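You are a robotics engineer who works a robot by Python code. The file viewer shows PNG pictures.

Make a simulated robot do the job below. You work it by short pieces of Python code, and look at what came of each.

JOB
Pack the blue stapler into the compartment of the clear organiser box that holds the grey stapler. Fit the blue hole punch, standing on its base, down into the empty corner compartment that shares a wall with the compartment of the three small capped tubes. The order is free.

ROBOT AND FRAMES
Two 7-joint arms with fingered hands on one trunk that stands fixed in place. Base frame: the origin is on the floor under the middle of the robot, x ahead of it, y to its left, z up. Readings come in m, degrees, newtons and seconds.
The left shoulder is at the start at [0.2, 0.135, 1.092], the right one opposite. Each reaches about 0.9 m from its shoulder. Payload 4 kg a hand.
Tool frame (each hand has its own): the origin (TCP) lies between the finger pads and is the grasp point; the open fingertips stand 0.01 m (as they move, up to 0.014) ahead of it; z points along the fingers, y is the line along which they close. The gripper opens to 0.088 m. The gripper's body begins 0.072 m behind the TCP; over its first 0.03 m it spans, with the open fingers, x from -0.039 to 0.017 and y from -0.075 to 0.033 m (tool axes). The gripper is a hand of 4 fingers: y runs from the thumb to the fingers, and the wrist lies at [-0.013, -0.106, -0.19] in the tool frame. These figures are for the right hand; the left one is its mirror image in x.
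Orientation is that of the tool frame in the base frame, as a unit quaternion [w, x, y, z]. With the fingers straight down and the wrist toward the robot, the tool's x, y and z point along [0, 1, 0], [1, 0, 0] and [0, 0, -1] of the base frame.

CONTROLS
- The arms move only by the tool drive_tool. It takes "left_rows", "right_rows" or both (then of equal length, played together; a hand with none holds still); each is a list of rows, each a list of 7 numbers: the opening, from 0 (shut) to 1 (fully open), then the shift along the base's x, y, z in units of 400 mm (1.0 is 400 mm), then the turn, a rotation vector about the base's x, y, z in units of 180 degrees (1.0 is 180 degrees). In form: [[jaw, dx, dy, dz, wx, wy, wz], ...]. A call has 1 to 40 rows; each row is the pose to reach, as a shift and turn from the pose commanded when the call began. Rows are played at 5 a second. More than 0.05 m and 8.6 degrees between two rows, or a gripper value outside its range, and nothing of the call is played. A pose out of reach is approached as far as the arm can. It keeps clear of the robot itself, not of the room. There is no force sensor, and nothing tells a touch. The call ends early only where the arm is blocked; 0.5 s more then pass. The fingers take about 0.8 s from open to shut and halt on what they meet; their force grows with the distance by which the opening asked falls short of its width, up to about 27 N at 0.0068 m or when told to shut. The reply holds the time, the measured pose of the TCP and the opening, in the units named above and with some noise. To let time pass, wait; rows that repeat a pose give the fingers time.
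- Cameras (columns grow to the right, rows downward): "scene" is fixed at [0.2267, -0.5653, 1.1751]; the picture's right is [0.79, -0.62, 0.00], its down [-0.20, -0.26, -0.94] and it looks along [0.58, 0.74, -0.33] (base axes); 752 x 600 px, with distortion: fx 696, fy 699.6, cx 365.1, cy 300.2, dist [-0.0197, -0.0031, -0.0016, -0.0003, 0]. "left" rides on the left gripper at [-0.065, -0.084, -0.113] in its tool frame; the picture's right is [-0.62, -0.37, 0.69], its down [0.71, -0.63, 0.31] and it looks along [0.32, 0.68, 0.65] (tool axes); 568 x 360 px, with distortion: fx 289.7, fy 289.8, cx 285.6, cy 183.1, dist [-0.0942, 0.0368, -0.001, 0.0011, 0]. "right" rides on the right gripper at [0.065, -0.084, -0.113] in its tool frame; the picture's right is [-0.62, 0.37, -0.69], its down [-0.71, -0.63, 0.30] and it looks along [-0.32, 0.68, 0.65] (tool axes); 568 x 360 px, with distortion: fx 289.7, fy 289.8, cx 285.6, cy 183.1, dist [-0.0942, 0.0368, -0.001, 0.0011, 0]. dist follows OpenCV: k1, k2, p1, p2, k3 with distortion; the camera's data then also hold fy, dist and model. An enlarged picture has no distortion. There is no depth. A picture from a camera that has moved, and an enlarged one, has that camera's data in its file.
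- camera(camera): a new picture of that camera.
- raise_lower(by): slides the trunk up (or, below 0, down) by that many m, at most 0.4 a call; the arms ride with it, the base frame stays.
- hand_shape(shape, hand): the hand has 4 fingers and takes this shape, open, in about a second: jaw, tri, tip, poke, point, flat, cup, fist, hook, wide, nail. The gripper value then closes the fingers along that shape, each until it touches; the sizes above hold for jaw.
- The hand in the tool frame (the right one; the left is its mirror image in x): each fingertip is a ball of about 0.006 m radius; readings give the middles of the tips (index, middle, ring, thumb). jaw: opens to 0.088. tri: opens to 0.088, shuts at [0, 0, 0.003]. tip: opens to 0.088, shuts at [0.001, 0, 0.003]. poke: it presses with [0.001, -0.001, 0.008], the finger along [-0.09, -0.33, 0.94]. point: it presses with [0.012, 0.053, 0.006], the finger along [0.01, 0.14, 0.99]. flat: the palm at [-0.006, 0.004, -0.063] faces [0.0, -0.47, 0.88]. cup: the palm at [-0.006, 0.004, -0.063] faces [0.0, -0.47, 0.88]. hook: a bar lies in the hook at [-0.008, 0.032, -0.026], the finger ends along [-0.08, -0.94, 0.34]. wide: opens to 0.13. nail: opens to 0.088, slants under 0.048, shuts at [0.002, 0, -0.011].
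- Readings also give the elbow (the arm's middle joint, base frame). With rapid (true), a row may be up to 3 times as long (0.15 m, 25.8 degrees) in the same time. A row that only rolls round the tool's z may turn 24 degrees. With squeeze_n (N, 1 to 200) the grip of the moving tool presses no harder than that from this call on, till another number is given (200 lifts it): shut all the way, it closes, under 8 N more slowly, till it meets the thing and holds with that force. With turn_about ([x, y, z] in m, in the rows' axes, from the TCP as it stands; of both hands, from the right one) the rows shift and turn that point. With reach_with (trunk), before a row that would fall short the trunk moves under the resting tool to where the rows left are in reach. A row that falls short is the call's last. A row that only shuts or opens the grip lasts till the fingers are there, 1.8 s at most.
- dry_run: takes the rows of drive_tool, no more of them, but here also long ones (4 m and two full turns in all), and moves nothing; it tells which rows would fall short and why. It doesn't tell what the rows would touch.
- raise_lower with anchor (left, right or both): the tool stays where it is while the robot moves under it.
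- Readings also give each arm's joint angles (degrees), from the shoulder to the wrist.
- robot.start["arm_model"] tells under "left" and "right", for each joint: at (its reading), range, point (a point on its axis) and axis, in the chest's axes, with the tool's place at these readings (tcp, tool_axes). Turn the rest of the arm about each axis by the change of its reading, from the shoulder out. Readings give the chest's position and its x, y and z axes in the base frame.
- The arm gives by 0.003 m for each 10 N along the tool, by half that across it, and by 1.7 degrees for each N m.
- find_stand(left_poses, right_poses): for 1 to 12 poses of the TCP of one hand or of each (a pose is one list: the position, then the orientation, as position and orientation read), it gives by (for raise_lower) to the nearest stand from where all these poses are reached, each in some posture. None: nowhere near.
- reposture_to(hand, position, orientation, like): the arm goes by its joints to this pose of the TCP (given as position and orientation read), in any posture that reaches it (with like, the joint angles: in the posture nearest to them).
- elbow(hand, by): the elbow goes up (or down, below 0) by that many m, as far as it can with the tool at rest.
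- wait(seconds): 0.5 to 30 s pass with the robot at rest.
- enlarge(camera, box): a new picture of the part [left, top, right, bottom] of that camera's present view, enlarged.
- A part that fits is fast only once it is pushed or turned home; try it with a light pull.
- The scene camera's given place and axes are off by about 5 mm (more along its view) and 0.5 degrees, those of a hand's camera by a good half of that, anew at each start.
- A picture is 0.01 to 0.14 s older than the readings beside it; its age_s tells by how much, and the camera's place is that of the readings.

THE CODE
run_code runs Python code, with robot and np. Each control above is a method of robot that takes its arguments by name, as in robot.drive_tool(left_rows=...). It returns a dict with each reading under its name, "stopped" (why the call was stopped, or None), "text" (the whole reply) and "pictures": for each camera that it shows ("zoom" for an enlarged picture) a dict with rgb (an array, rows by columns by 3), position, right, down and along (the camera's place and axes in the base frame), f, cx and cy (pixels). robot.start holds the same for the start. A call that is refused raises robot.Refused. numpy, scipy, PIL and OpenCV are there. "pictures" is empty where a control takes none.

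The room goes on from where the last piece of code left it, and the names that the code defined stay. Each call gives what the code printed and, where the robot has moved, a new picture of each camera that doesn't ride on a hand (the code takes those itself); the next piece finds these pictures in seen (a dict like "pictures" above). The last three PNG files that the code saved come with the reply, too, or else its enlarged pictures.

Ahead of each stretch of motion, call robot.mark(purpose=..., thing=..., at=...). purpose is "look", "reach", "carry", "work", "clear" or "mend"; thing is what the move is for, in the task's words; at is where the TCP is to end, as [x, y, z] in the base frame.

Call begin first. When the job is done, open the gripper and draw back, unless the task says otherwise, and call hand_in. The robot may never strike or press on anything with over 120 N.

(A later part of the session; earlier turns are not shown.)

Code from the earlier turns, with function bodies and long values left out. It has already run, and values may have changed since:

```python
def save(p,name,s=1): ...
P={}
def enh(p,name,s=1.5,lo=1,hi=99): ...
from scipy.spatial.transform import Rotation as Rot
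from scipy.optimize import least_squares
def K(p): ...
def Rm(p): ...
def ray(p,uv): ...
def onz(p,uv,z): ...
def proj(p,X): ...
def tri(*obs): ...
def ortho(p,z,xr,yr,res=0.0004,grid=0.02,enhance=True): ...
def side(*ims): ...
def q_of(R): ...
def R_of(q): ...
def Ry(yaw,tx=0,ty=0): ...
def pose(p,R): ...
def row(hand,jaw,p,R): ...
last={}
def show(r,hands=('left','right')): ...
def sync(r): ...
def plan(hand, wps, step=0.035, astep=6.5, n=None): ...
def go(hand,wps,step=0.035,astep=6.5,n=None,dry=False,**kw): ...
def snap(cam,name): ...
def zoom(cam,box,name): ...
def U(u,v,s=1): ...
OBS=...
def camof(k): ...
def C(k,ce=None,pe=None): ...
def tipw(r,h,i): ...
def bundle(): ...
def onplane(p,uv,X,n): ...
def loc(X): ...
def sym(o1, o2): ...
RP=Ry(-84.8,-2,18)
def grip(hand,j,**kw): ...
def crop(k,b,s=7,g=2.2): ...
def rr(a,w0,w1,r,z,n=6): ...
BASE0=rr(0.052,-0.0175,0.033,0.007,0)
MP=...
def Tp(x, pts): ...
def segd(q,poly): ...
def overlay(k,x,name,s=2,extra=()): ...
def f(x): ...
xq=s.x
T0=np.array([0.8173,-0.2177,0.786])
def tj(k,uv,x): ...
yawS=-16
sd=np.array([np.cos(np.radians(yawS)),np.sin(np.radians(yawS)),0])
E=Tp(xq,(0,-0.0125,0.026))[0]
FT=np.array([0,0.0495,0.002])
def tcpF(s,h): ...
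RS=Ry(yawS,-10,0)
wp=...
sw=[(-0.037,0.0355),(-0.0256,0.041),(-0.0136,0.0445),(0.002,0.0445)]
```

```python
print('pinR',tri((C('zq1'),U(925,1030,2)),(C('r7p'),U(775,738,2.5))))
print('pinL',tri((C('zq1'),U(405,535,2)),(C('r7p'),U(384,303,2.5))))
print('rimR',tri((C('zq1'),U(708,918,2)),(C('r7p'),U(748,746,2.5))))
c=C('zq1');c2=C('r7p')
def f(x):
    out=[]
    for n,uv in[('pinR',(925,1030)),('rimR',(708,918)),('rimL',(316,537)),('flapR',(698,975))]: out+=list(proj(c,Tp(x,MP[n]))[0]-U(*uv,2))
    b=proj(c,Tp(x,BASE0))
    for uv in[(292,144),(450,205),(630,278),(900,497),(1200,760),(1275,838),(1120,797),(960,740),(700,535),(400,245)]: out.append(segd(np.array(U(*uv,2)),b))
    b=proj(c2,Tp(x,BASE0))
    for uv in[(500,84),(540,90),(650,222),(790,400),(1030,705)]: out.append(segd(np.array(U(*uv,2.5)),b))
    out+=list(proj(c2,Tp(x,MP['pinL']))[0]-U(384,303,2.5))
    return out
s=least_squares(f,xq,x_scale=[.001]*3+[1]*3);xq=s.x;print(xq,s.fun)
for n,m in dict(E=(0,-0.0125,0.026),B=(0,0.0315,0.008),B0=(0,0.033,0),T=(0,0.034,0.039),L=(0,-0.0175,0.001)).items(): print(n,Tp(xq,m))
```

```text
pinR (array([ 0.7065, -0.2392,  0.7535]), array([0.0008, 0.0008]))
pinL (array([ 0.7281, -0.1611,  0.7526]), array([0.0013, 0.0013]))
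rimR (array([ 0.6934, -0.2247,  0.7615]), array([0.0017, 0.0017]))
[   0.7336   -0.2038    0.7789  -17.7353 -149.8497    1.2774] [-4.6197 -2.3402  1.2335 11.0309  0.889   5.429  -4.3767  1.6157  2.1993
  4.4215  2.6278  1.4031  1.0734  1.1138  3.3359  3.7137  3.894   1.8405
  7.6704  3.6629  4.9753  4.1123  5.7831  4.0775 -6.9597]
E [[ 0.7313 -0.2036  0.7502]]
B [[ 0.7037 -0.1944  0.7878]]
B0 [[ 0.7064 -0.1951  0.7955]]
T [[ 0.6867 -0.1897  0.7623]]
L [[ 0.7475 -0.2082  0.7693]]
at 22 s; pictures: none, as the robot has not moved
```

```python
sw=[(-0.038,0.034),(-0.0256,0.0395),(-0.0136,0.043),(0.002,0.043)]
robot.mark(purpose='mend',thing='blue hole punch',at=[float(x) for x in tcpF(*sw[-1])])
go('right',[(tcpF(*a),RS,1.0) for a in sw],step=0.005)
snap('right','r8');save(P['r8'],'a.png',2)
zoom('scene',[450,390,640,550],'zq3');enh(P['zq3'],'b.png',1.6,0.1,99.9)
```

```text
t 24.9 stopped None
right [0.6853, -0.1906, 0.7872] w 0.0857 y [ 0.9478 -0.267   0.1742] z [ 0.1665 -0.0515 -0.9847] 
  tips [[0.0082, 0.0492, 0.0012], [-0.0072, 0.0501, 0.0027], [-0.0206, -0.0058, -0.0464], [-0.0002, -0.0503, 0.0016]] 
  q [39.3, 44.7, 40.6, 131.0, -145.8, 45.7, 138.5] cmd [ 0.6857 -0.1903  0.7869]
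chest [0.2016, 0.0005, 0.9906]
at 25 s; pictures: scene, a.png, b.png
```

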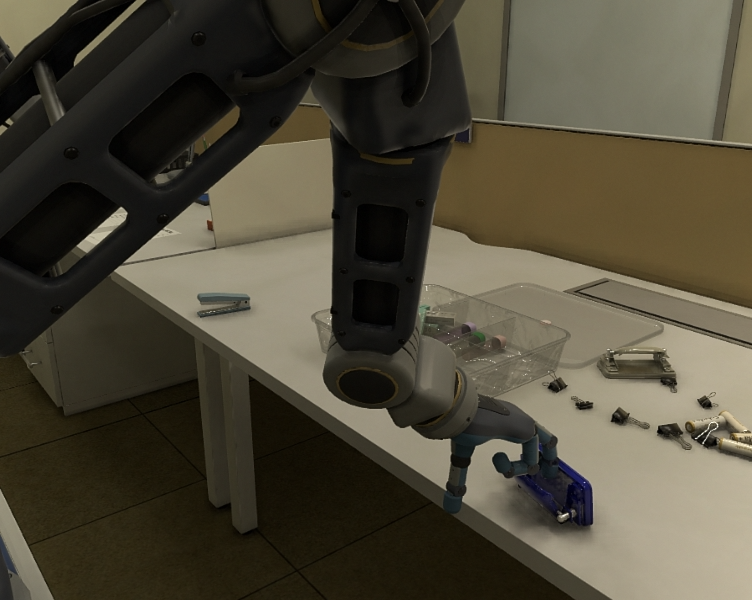

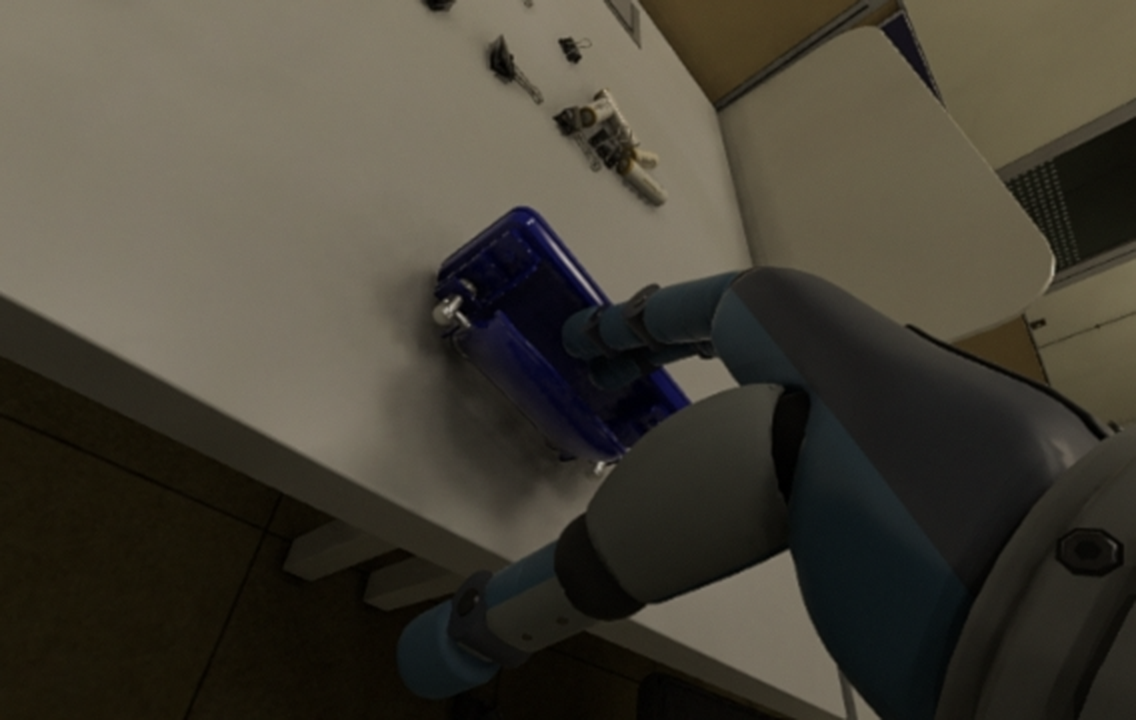

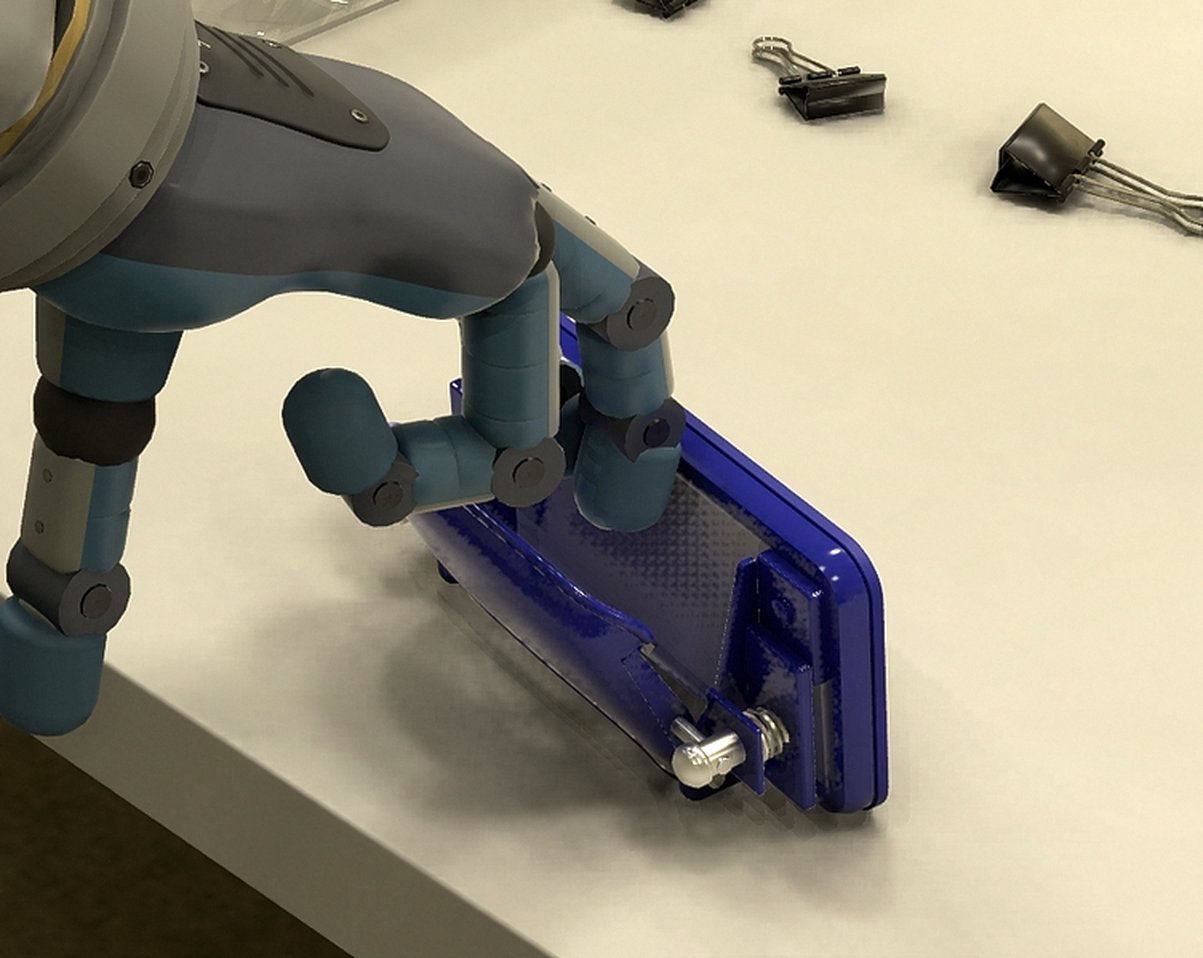

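```python
zoom('right',[200,90,370,250],'r8p');zoom('scene',[535,460,605,535],'zq4')
enh(P['r8p'],'a.png',2.5,0.1,99.9);enh(P['zq4'],'b.png',2,0.1,99.9)
print(tri((C('zq3'),U(695,765,1.6)),(C('r8'),U(600,468,2))))
```

```text
(array([ 0.7169, -0.2422,  0.7649]), array([0.0006, 0.0006]))
at 25 s; pictures: a.png, b.png
```

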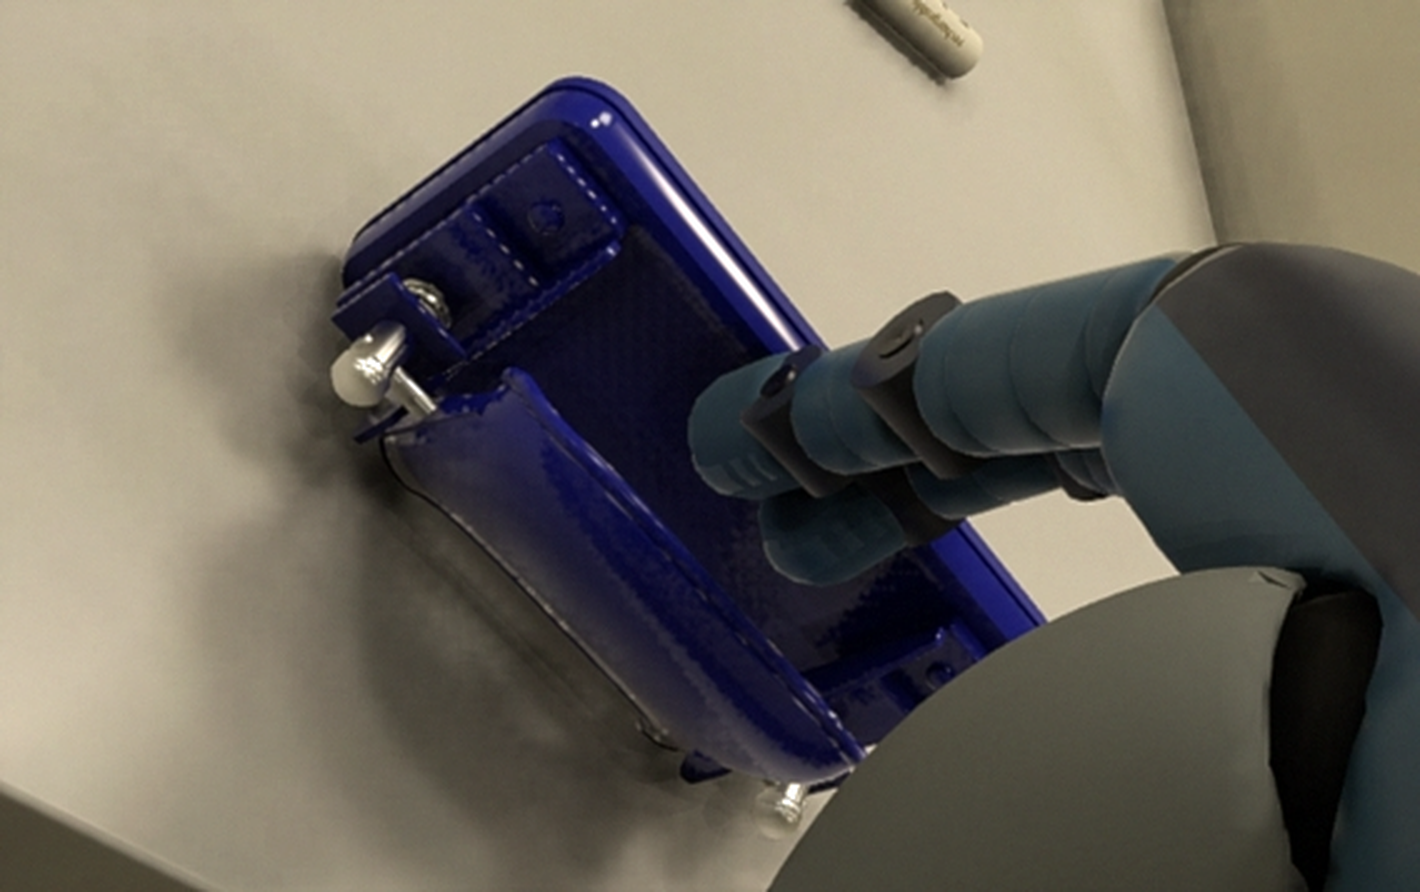

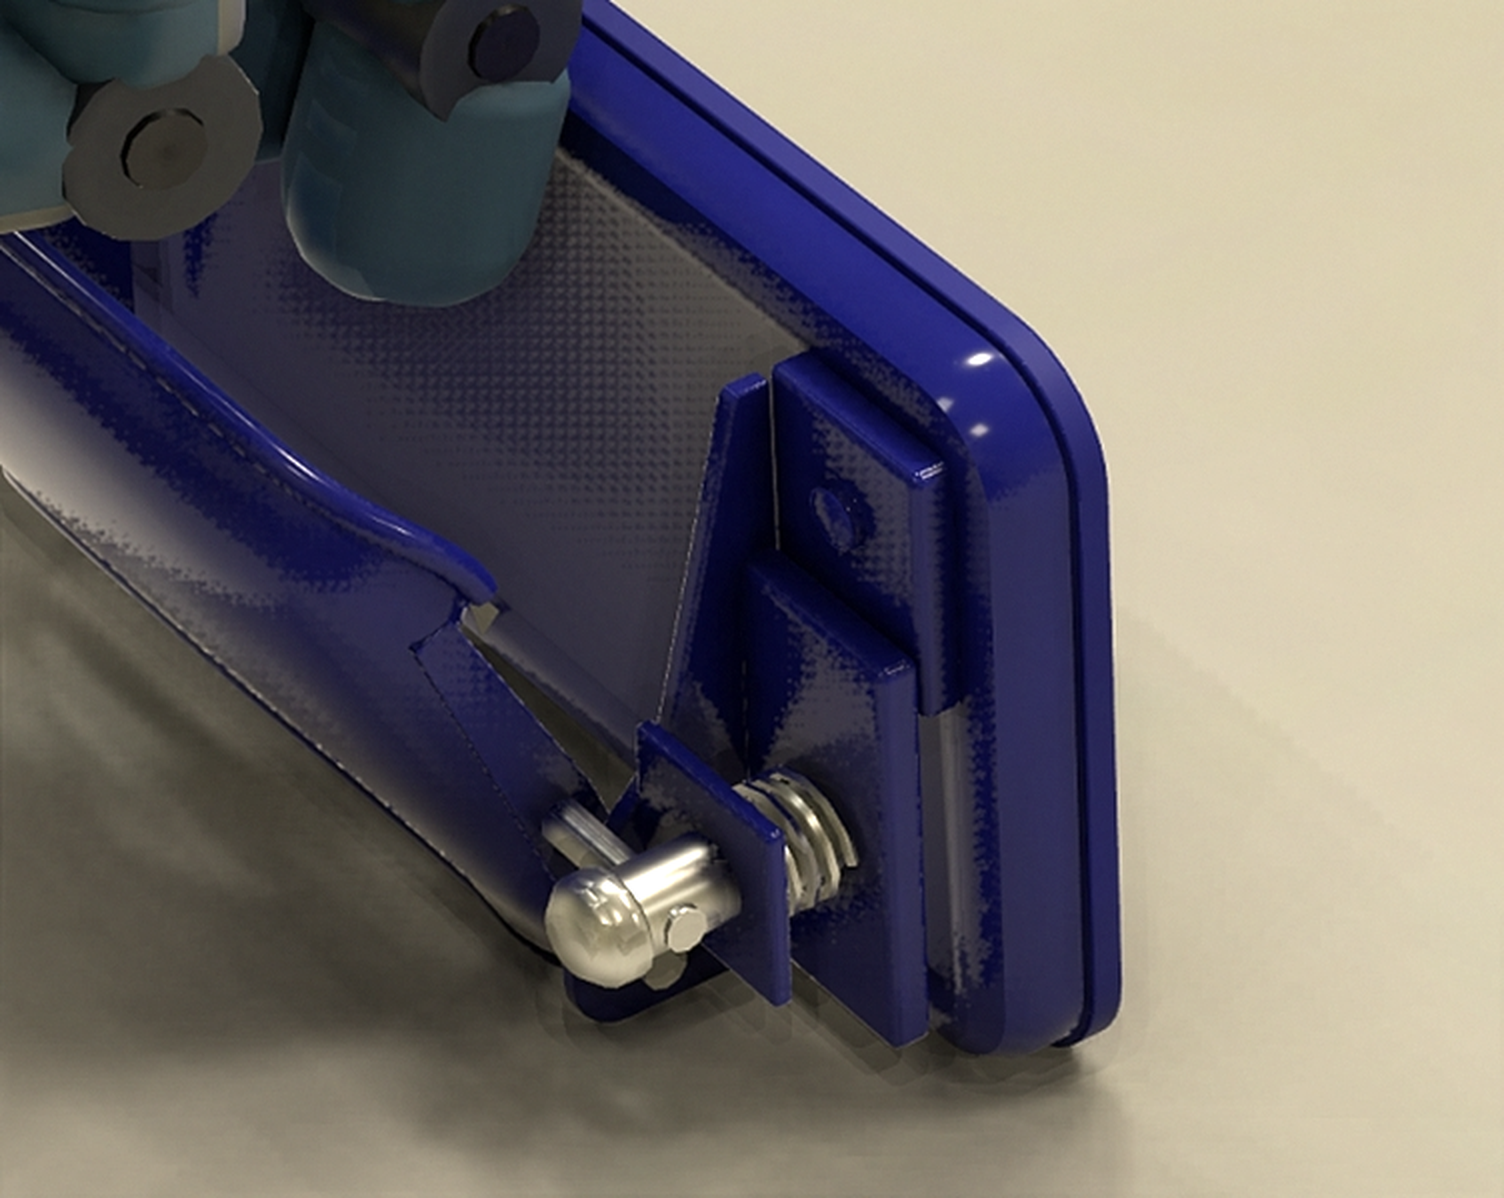

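```python
c=C('zq4');c2=C('r8p')
def f(x):
    out=[]
    for n,uv in[('pinR',(600,925)),('rivR',(838,515)),('rimR',(497,595)),('flapR',(412,650))]: out+=list((proj(c,Tp(x,MP[n]))[0]-U(*uv,2))/1.5)
    for n,uv in[('pinL',(362,376)),('pinR',(778,812)),('rivL',(545,216)),('rivR',(940,673))]: out+=list(proj(c2,Tp(x,MP[n]))[0]-U(*uv,2.5))
    return out
s=least_squares(f,[0.757,-0.21,0.767,-16,-97,0],x_scale=[.001]*3+[1]*3);xf=s.x;print(xf,s.fun)
for n,m in dict(E=(0,-0.0125,0.026),B=(0,0.0315,0.008),T=(0,0.034,0.039),L=(0,-0.0175,0.001)).items(): X=Tp(xf,m)[0];print(n,X,(X-E)@sd,X[2]-E[2])
Rf=Rot.from_euler('ZYX',xf[3:],degrees=True).as_matrix()
def lf(uv,u): 
    X=onplane(c,U(*uv,2),Tp(xf,[u,0,0])[0],Rf[:,1]);return (Rf.T@(X-xf[:3]))[[1,0,2]]
for n,uv,u in[('strip lo end',(462,625),-0.031),('strip lo',(605,818),-0.031),('strip hi',(545,830),-0.031),('strip hi end',(412,650),-0.031),('bracket end',(735,398),-0.033),('bracket mid',(670,722),-0.033),('guide',(778,835),-0.047),('guide f',(780,1003),-0.047),('low plate',(885,678),-0.047),('rod',(683,930),-0.043)]: print(n,lf(uv,u))
sw=[(0.020,0.0435),(0.036,0.042),(0.050,0.042),(0.066,0.047),(0.082,0.056),(0.088,0.085)]
go('right',[(tcpF(*a),RS,1.0) for a in sw],step=0.006,dry=True)
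```

```text
[  0.7555  -0.2119   0.7659 -38.2666 -96.7639  21.9534] [-2.6196  2.1654  5.8161 -2.4712 -3.3605  5.3596 -1.3602 -1.1912 -0.8523
  0.3815  2.6864  0.3345 -0.1661 -2.6105  2.5248 -4.67  ]
E [ 0.7319 -0.2056  0.7506] 0.0014520109292143336 0.00011444814713956752
B [ 0.745  -0.2074  0.7963] 0.014548405804009411 0.04577448746390045
T [ 0.7152 -0.1986  0.7954] -0.016538425306254066 0.044870711869907653
L [ 0.7562 -0.2129  0.7484] 0.026847264651921825 -0.0021198035774516732
strip lo end [-0.031   0.0168  0.0321]
strip lo [-0.031  -0.0006  0.0224]
strip hi [-0.031   0.0002  0.0267]
strip hi end [-0.031   0.0163  0.0357]
bracket end [-0.033   0.0272  0.0138]
bracket mid [-0.033   0.0063  0.019 ]
guide [-0.047   0.0082  0.0219]
guide f [-0.047  -0.0036  0.022 ]
low plate [-0.047   0.0162  0.0141]
rod [-0.043   0.0004  0.0258]
23 every row is in reach
right fingertips at the last pose, as now bent (base frame): [[0.818, -0.22, 0.837], [0.814, -0.235, 0.836], [0.749, -0.231, 0.875], [0.721, -0.201, 0.82]]
at 25 s; pictures: scene
```

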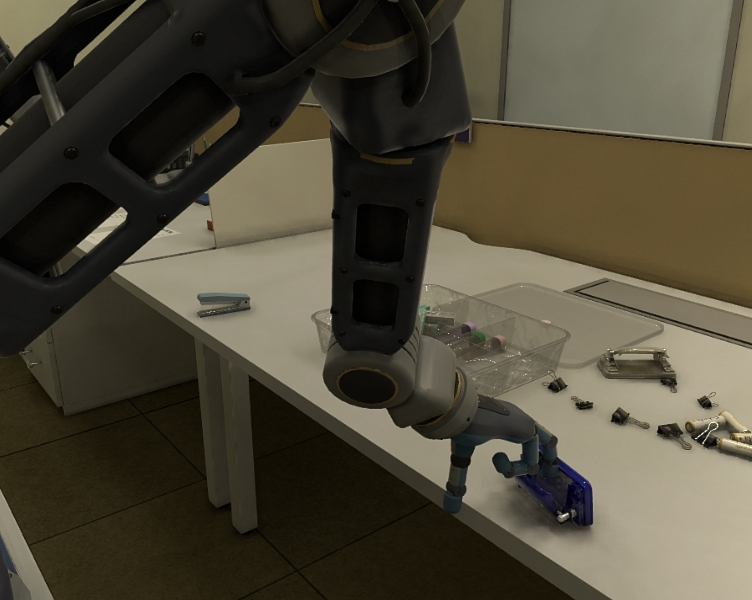

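```python
sw=[(0.020,0.0425),(0.036,0.041),(0.050,0.041),(0.066,0.046),(0.084,0.056)]
robot.mark(purpose='mend',thing='blue hole punch',at=[float(x) for x in tcpF(*sw[-1])])
go('right',[(tcpF(*a),RS,1.0) for a in sw],step=0.0055)
snap('right','r9');save(P['r9'],'a.png',2)
zoom('scene',[480,380,670,540],'zq5');enh(P['zq5'],'b.png',1.6,0.1,99.9)
```

```text
t 29.0 stopped None
right [0.764, -0.2135, 0.8009] w 0.0861 y [ 0.9478 -0.267   0.1742] z [ 0.1665 -0.0515 -0.9847] 
  tips [[0.0063, 0.0504, 0.0016], [-0.0081, 0.0511, 0.0024], [-0.0206, -0.0058, -0.0464], [-0.0002, -0.0503, 0.0016]] 
  q [35.6, 46.8, 36.8, 114.7, -137.5, 34.6, 127.8] cmd [ 0.7646 -0.2129  0.7999]
chest [0.2017, 0.0005, 0.9906]
at 29 s; pictures: scene, a.png, b.png
```

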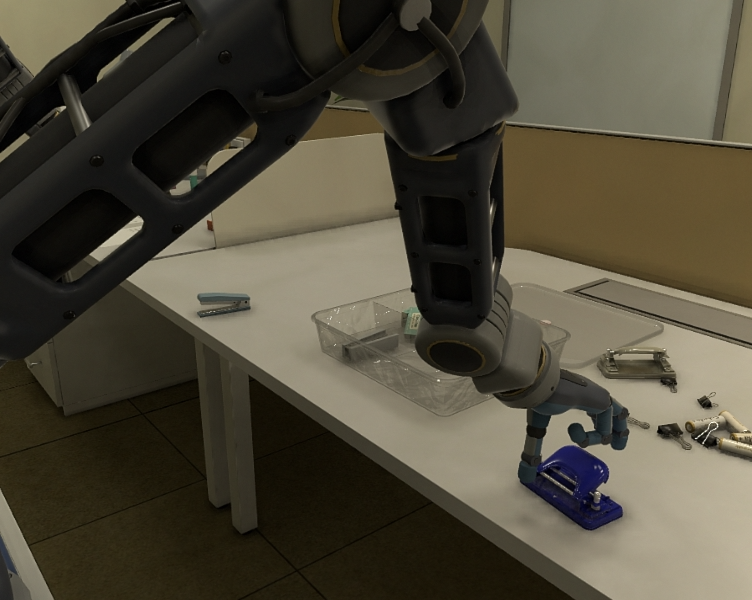

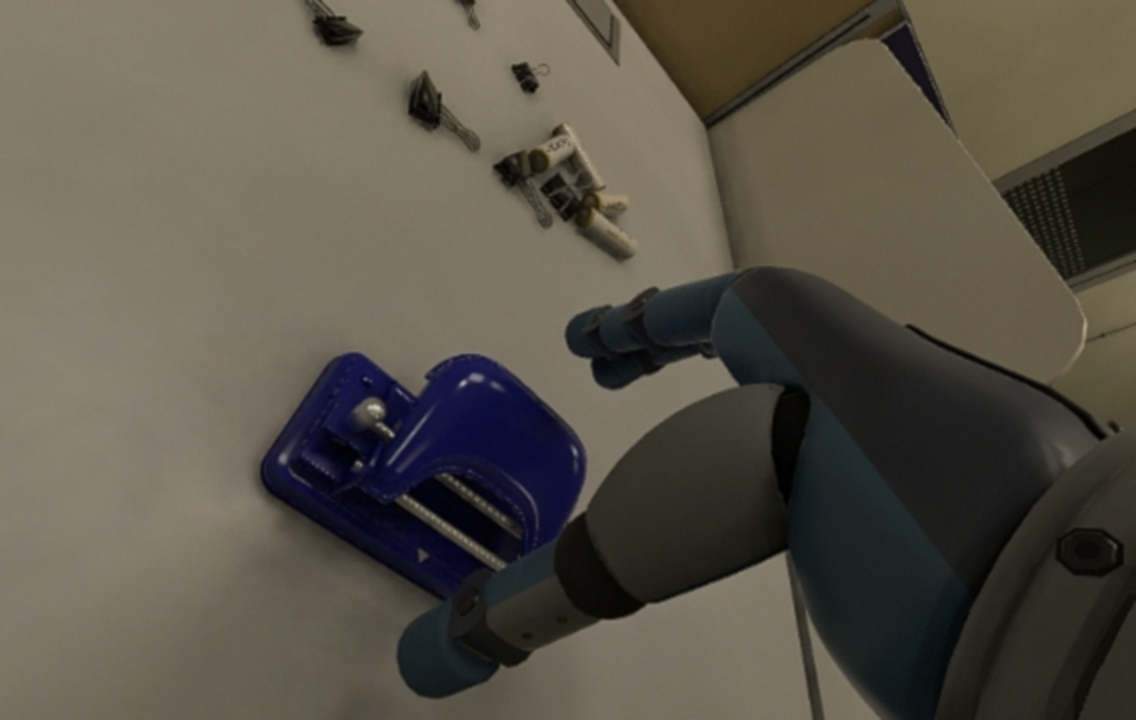

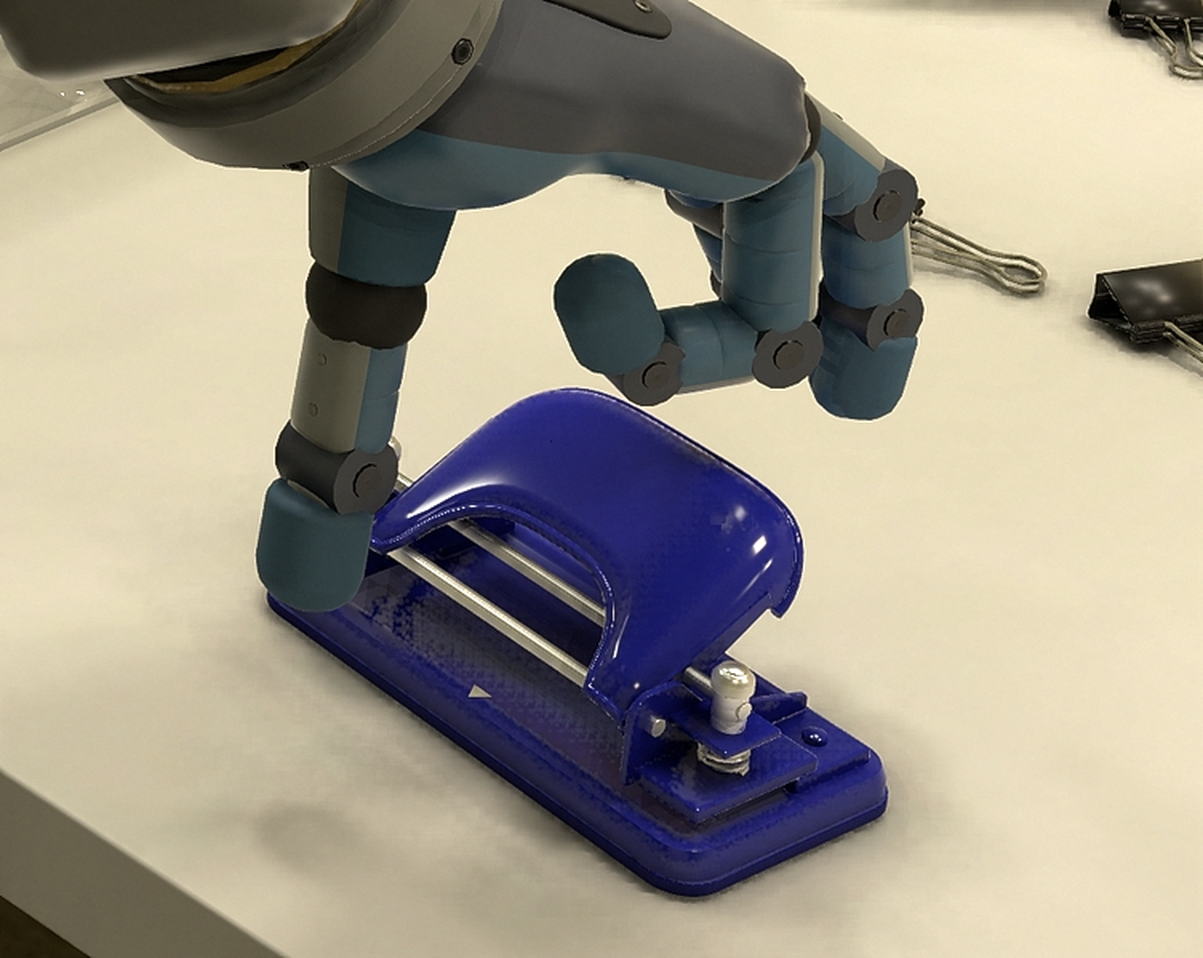

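```python
zoom('right',[120,165,310,310],'r9p');zoom('scene',[515,438,630,535],'zq6')
enh(P['r9p'],'a.png',2.5,0.1,99.9);enh(P['zq6'],'b.png',2,0.1,99.9)
```

```text
at 29 s; pictures: a.png, b.png
```

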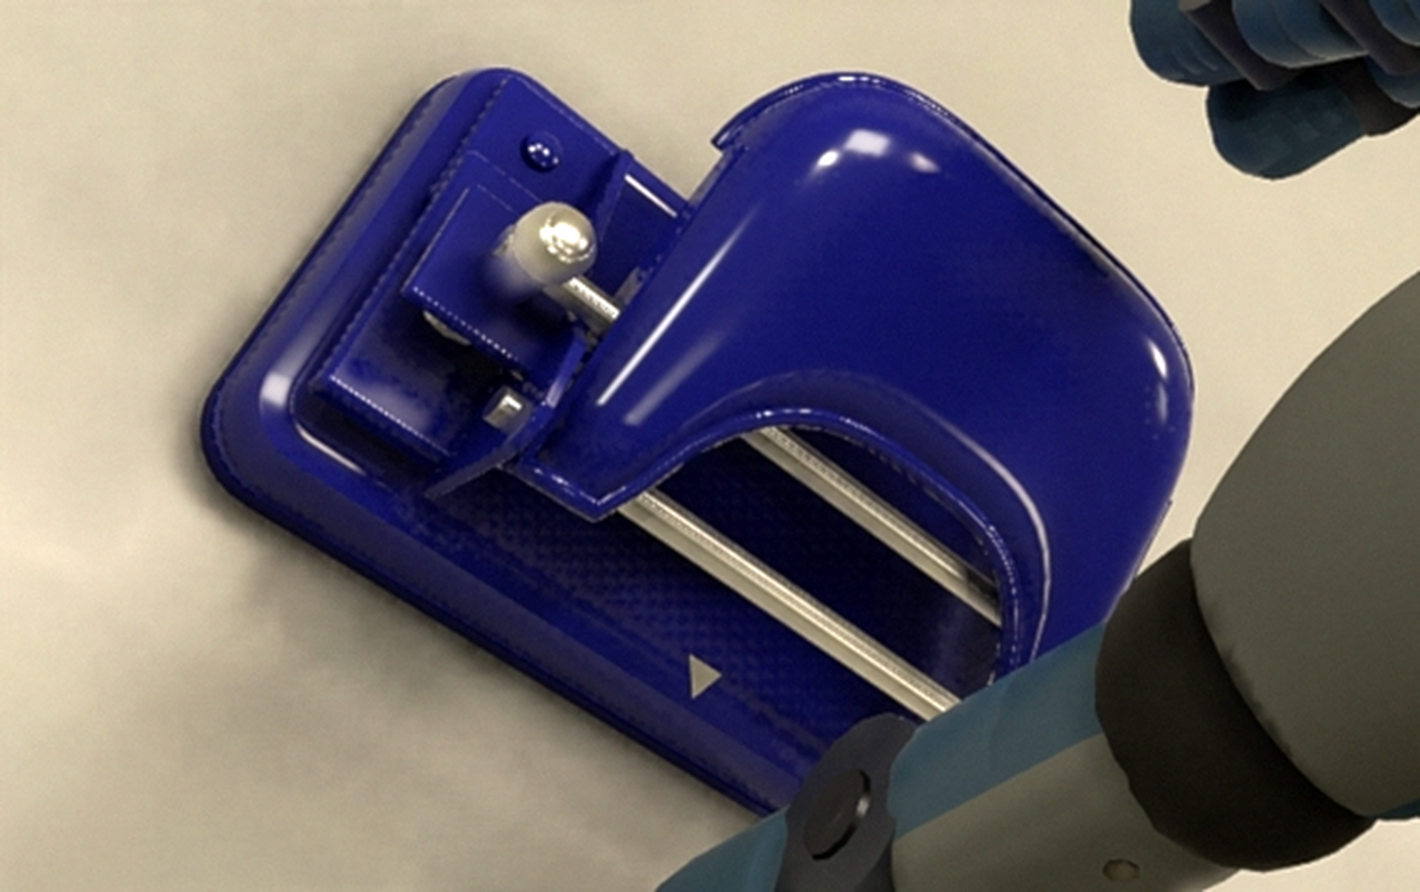

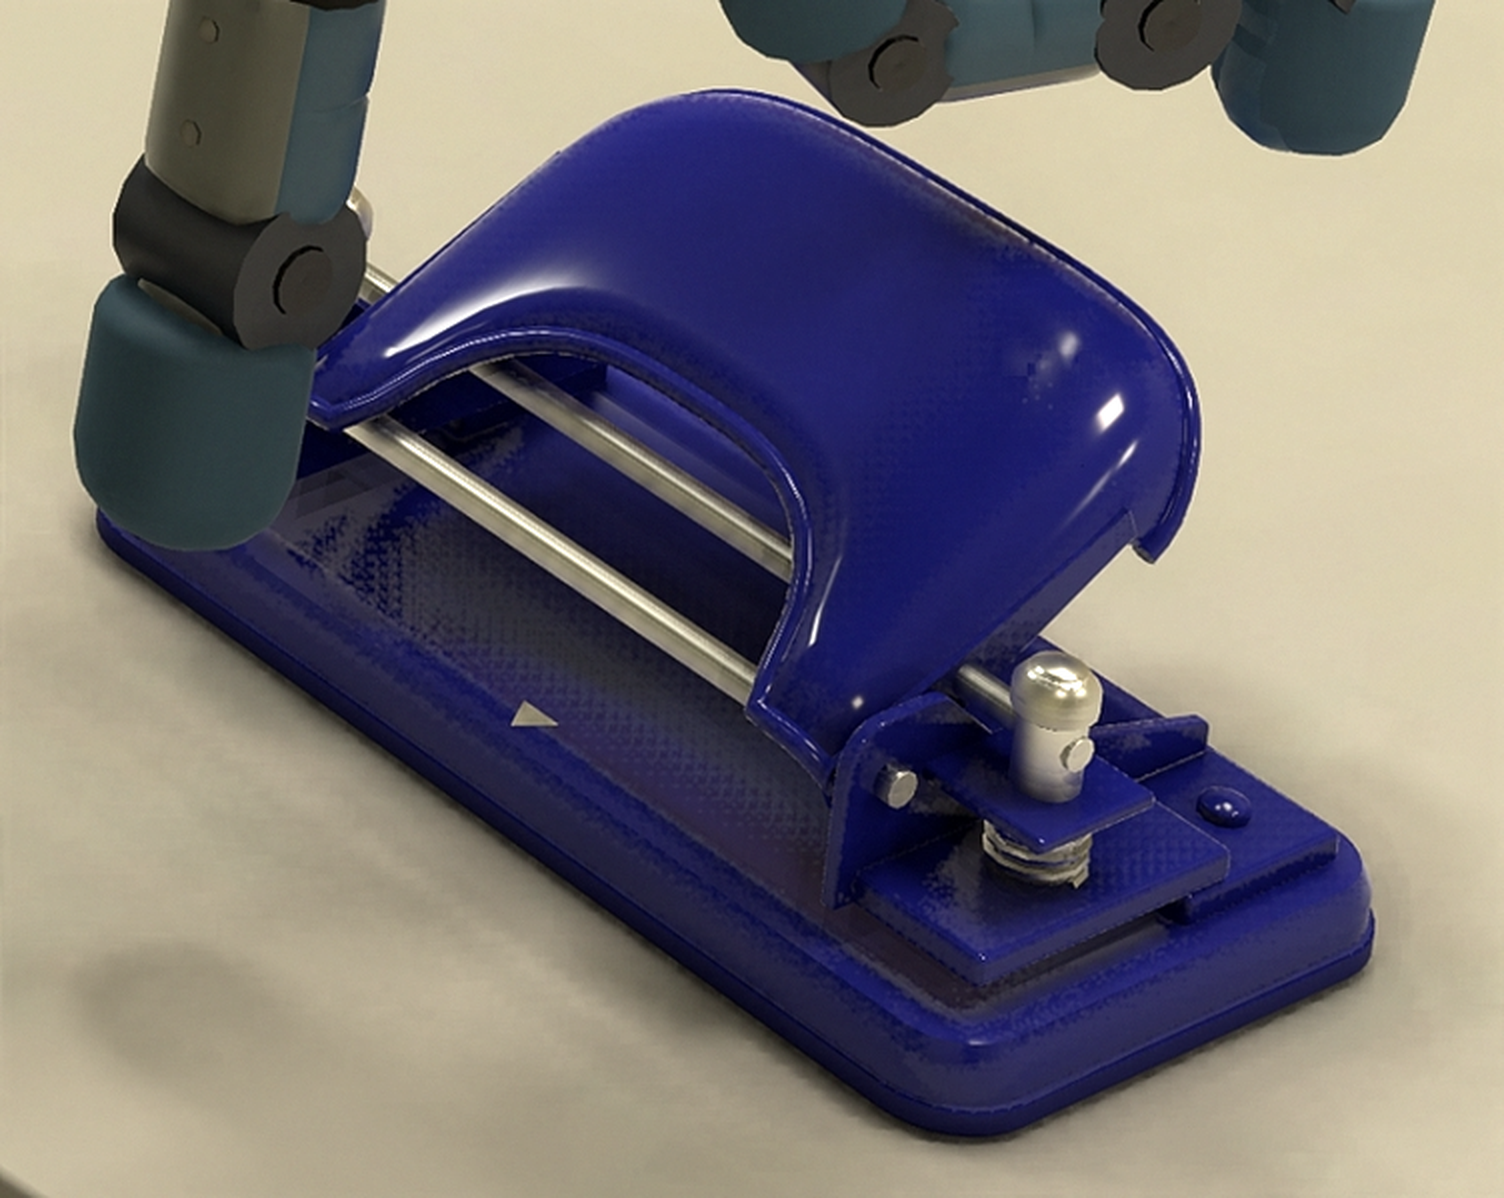

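```python
OBS['crossR']=OBS['crossR'][:2]
OBS['sticker'].append(('r6',U(489,231,2)))
OBS['divfar'].append(('r6b',U(717,98,2.5)))
OBS['divfarL']=[('zb3',U(747,228,1.5)),('r6',U(277,210,2))]
OBS['arrow9']=[('zq6',U(531,717,2)),('r9p',U(703,676,2.5))]
OBS['flapR9']=[('zq6',U(1130,510,2)),('r9p',U(1171,501,2.5))]
OBS['legL9']=[('zq6',U(331,422,2)),('r9p',U(599,516,2.5))]
OBS['pinR8']=[('zq4',U(600,925,2)),('r8p',U(778,812,2.5))]
OBS['rivR8']=[('zq4',U(838,515,2)),('r8p',U(940,673,2.5))]
OBS['pinR7']=[('zq1',U(925,1030,2)),('r7p',U(775,738,2.5))]
OBS['nub'].append(('r9',U(538,162,2)))
OBS['loop'].append(('r9',U(545,218,2)))
bundle()
def fitpose(obs,x0,level=True):
    def f(x):
        out=[]
        for k,s,pts in obs:
            c=C(k)
            for n,uv in pts:
                o,v=ray(c,U(*uv,s));out+=list(np.cross(Tp(x,MP[n])[0]-o,v)*1000)
        if level: out+=[x[4]*10,x[5]*10]
        return out
    s=least_squares(f,x0,x_scale=[.001]*3+[1]*3);print(s.x,'rms mm',np.sqrt(np.mean(s.fun**2)*3));return s.x
xu=fitpose([('zq6',2,[('pinR',(1057,692)),('arrow',(531,717)),('rivR',(1225,806)),('flapR',(1130,510)),('rimR',(1152,560)),('flapL',(558,152))]),('r9p',2.5,[('pinL',(555,240)),('arrow',(703,676)),('rivL',(540,152)),('flapR',(1171,501)),('rimL',(714,143))])],[0.773,-0.217,0.75,-16,0,0])
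overlay('zq6',xu,'a.png',1.5);overlay('r9p',xu,'b.png',2)
```

```text
pin2 [ 0.8025 -0.2589  0.7807] [0.3032 0.3454 0.3131 0.3765]
pin1 [ 0.7957 -0.1794  0.7802] [0.1515 0.1515]
arrow [ 0.7857 -0.2207  0.7585] [0.1028 0.1288 0.1723]
rivetL [ 0.8173 -0.1773  0.7615] [0.087 0.087]
plus [ 0.995  -0.2251  0.7644] [0.3118 0.3827 0.2188]
nub [ 0.9876 -0.2238  0.7585] [0.4122 0.3836 0.6557 0.5069]
clipc [ 0.9807 -0.212   0.7607] [0.1409 0.1409]
loop [ 0.9536 -0.2403  0.753 ] [0.1151 0.1777 0.2398]
crossR [0.9023 0.0842 0.7967] [0.8961 0.8961]
crossL [0.8934 0.1711 0.8034] [0.8875 0.8875]
divfar [1.0202 0.0753 0.8023] [0.0545 0.1354 0.0902]
sticker [1.149  0.1155 0.7513] [0.1947 0.102  0.1026]
stRR [0.789  0.4821 0.772 ] [0.0429 0.0823 0.0575]
stRL [0.7925 0.5018 0.7722] [0.0918 0.1252 0.0688]
anvil [0.7094 0.5071 0.7559] [0.2057 0.1384 0.2015]
divfarL [1.0177 0.1703 0.8031] [0.1835 0.1835]
arrow9 [ 0.7468 -0.212   0.7588] [0.1099 0.1099]
flapR9 [ 0.773  -0.2469  0.7859] [0.056 0.056]
legL9 [ 0.7484 -0.1888  0.7742] [0.1172 0.1172]
pinR8 [ 0.7152 -0.2422  0.7647] [0.0661 0.0661]
rivR8 [ 0.7296 -0.2456  0.789 ] [0.0163 0.0163]
pinR7 [ 0.7056 -0.2397  0.7544] [0.2131 0.2131]
known zp3 1.9117374314685651
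known zp3 2.2123944040122816
known s0 2.709263644846863
scene [0.7293 0.6789 6.0938] [-0.1461 -0.037   0.0818]
right [ 2.0197  1.9074 -0.2772] [0.0787 0.0752 0.1583]
left [ 0.7378  0.8398 -0.2625] [ 0.0155 -0.0301 -0.0166]
[ 0.7603 -0.2138  0.7504 -7.5944 -0.      0.0008] rms mm 0.33970339246115705
at 29 s; pictures: a.png, b.png
```

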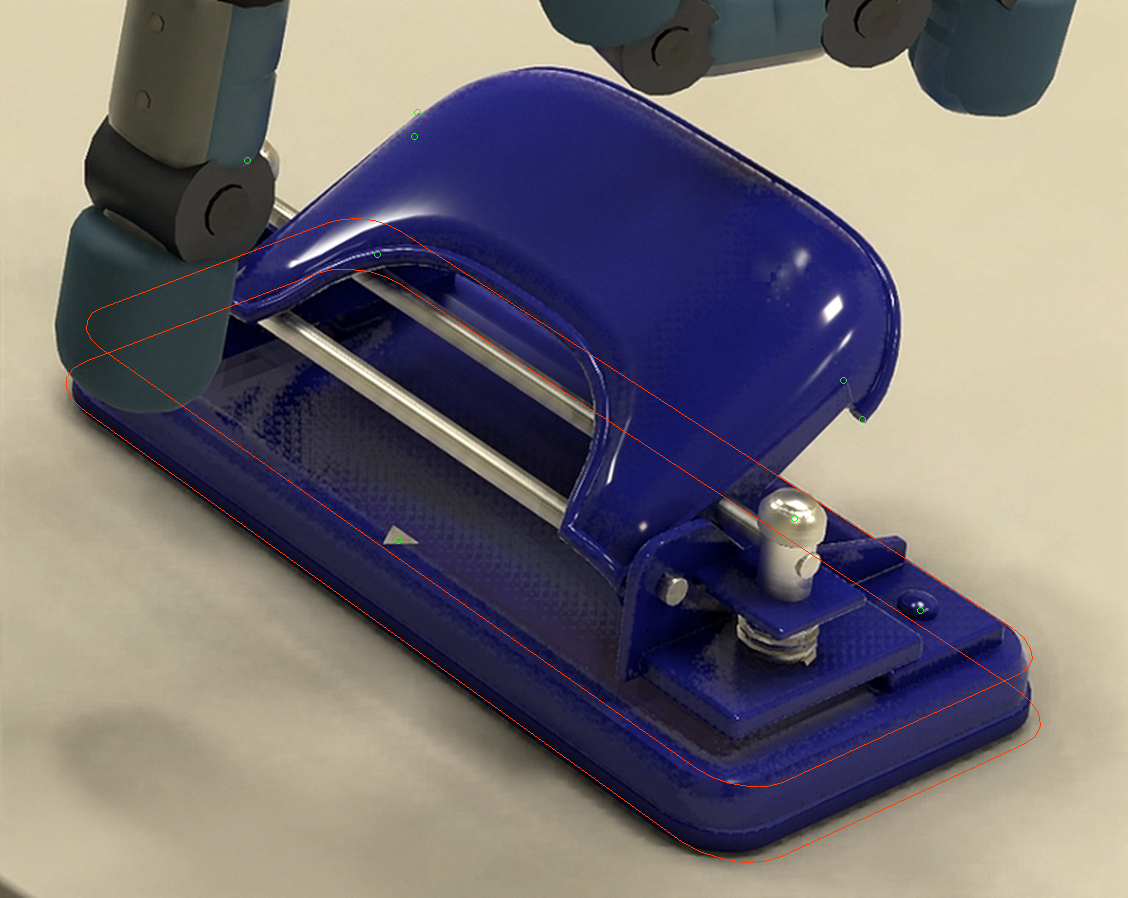

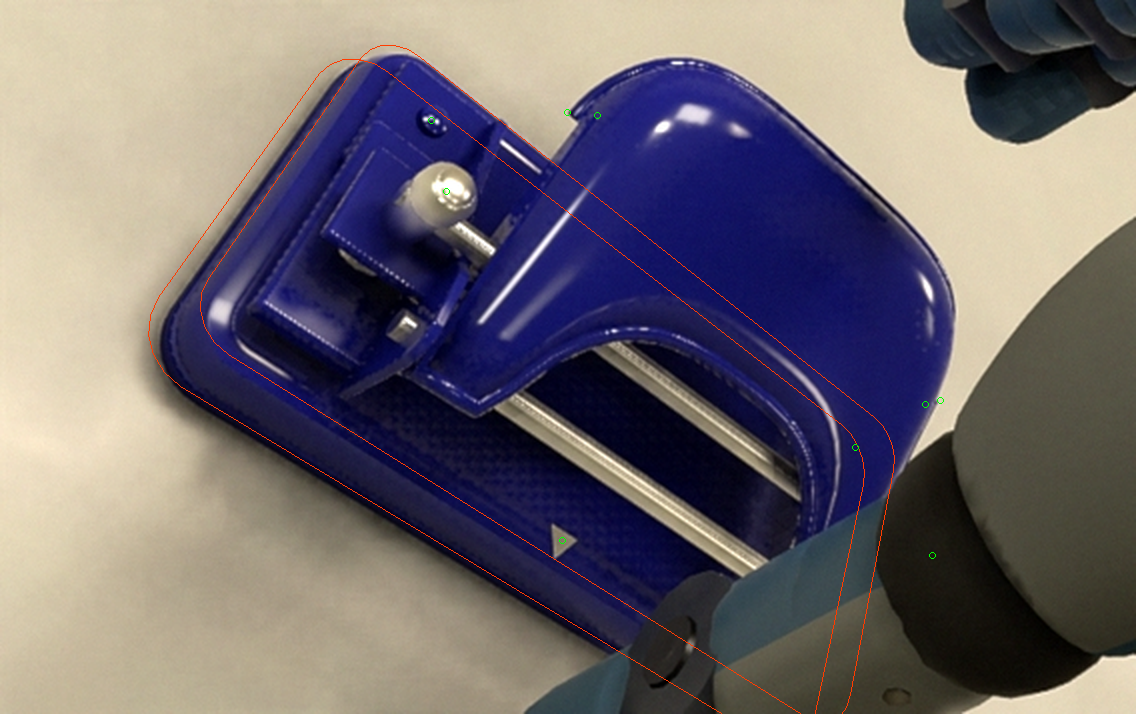

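```python
BASE0=rr(0.0507,-0.018,0.033,0.007,-0.0005);BASE1=rr(0.049,-0.016,0.031,0.006,0.0075)
RG=Ry(xu[3]+90,-2,0)
gp=Tp(xu,[0,0.0135,0.031])[0];print(gp)
wp=[([0.765,-0.214,0.835],Ry(-5,-9,0),1.0),(gp+[0,0,0.062],Ry(45,-5,0),1.0),(gp+[0,0,0.045],RG,1.0)]
RQ=Ry(0,-2,0)
t=robot.dry_run(right_rows=plan('right',wp)+[row('right',1,gp,RG),row('right',1,[0.86,-0.11,0.86],Ry(40,-2,0)),row('right',1,[0.951,0.024,0.855],RQ),row('right',1,[0.951,0.024,0.782],RQ),row('right',1,[0.957,0.024,0.85],RQ)])['text'];print(t)
```

```text
[ 0.7737 -0.2156  0.7814]
every row is in reach
right fingertips at the last pose, as now bent (base frame): [[1.007, 0.031, 0.851], [1.008, 0.016, 0.85], [0.949, 0.003, 0.898], [0.907, 0.024, 0.848]]
at 29 s; pictures: scene
```

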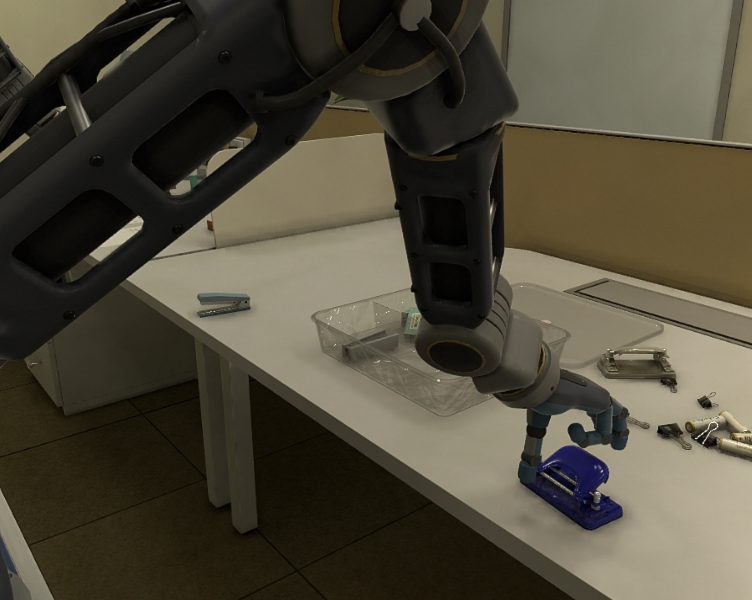

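```python
robot.mark(purpose='mend',thing='blue hole punch',at=[float(x) for x in gp])
go('right',wp)
r=robot.hand_shape(shape='tip',hand='right');show(r,('right',))
snap('right','r10');save(P['r10'],'a.png',2)
zoom('scene',[490,370,680,540],'zq7');enh(P['zq7'],'b.png',1.6,0.1,99.9)
```

```text
t 33.4 stopped None
right [0.7735, -0.2151, 0.8301] w 0.0861 y [0.1296 0.9909 0.036 ] z [ 0.0043  0.0358 -0.9994] 
  tips [[0.0063, 0.0504, 0.0016], [-0.0081, 0.0511, 0.0024], [-0.0206, -0.0058, -0.0464], [-0.0002, -0.0503, 0.0016]] 
  q [23.3, 55.9, 8.4, 68.8, -145.8, -67.7, 62.6] cmd [ 0.7737 -0.2156  0.8264]
chest [0.2027, 0.0013, 0.9923]
t 34.3 stopped None
right [0.7734, -0.215, 0.8302] w 0.0878 y [0.1296 0.9909 0.036 ] z [ 0.0043  0.0358 -0.9994] 
  tips [[0.0008, 0.0499, 0.0016], [-0.008, -0.003, -0.0382], [-0.0206, -0.0058, -0.0464], [-0.0002, -0.0503, 0.0016]] 
  q [23.3, 55.9, 8.5, 68.9, -145.8, -67.6, 62.6] cmd [ 0.7737 -0.2156  0.8264]
chest [0.2027, 0.0013, 0.9923]
at 34 s; pictures: scene, a.png, b.png
```

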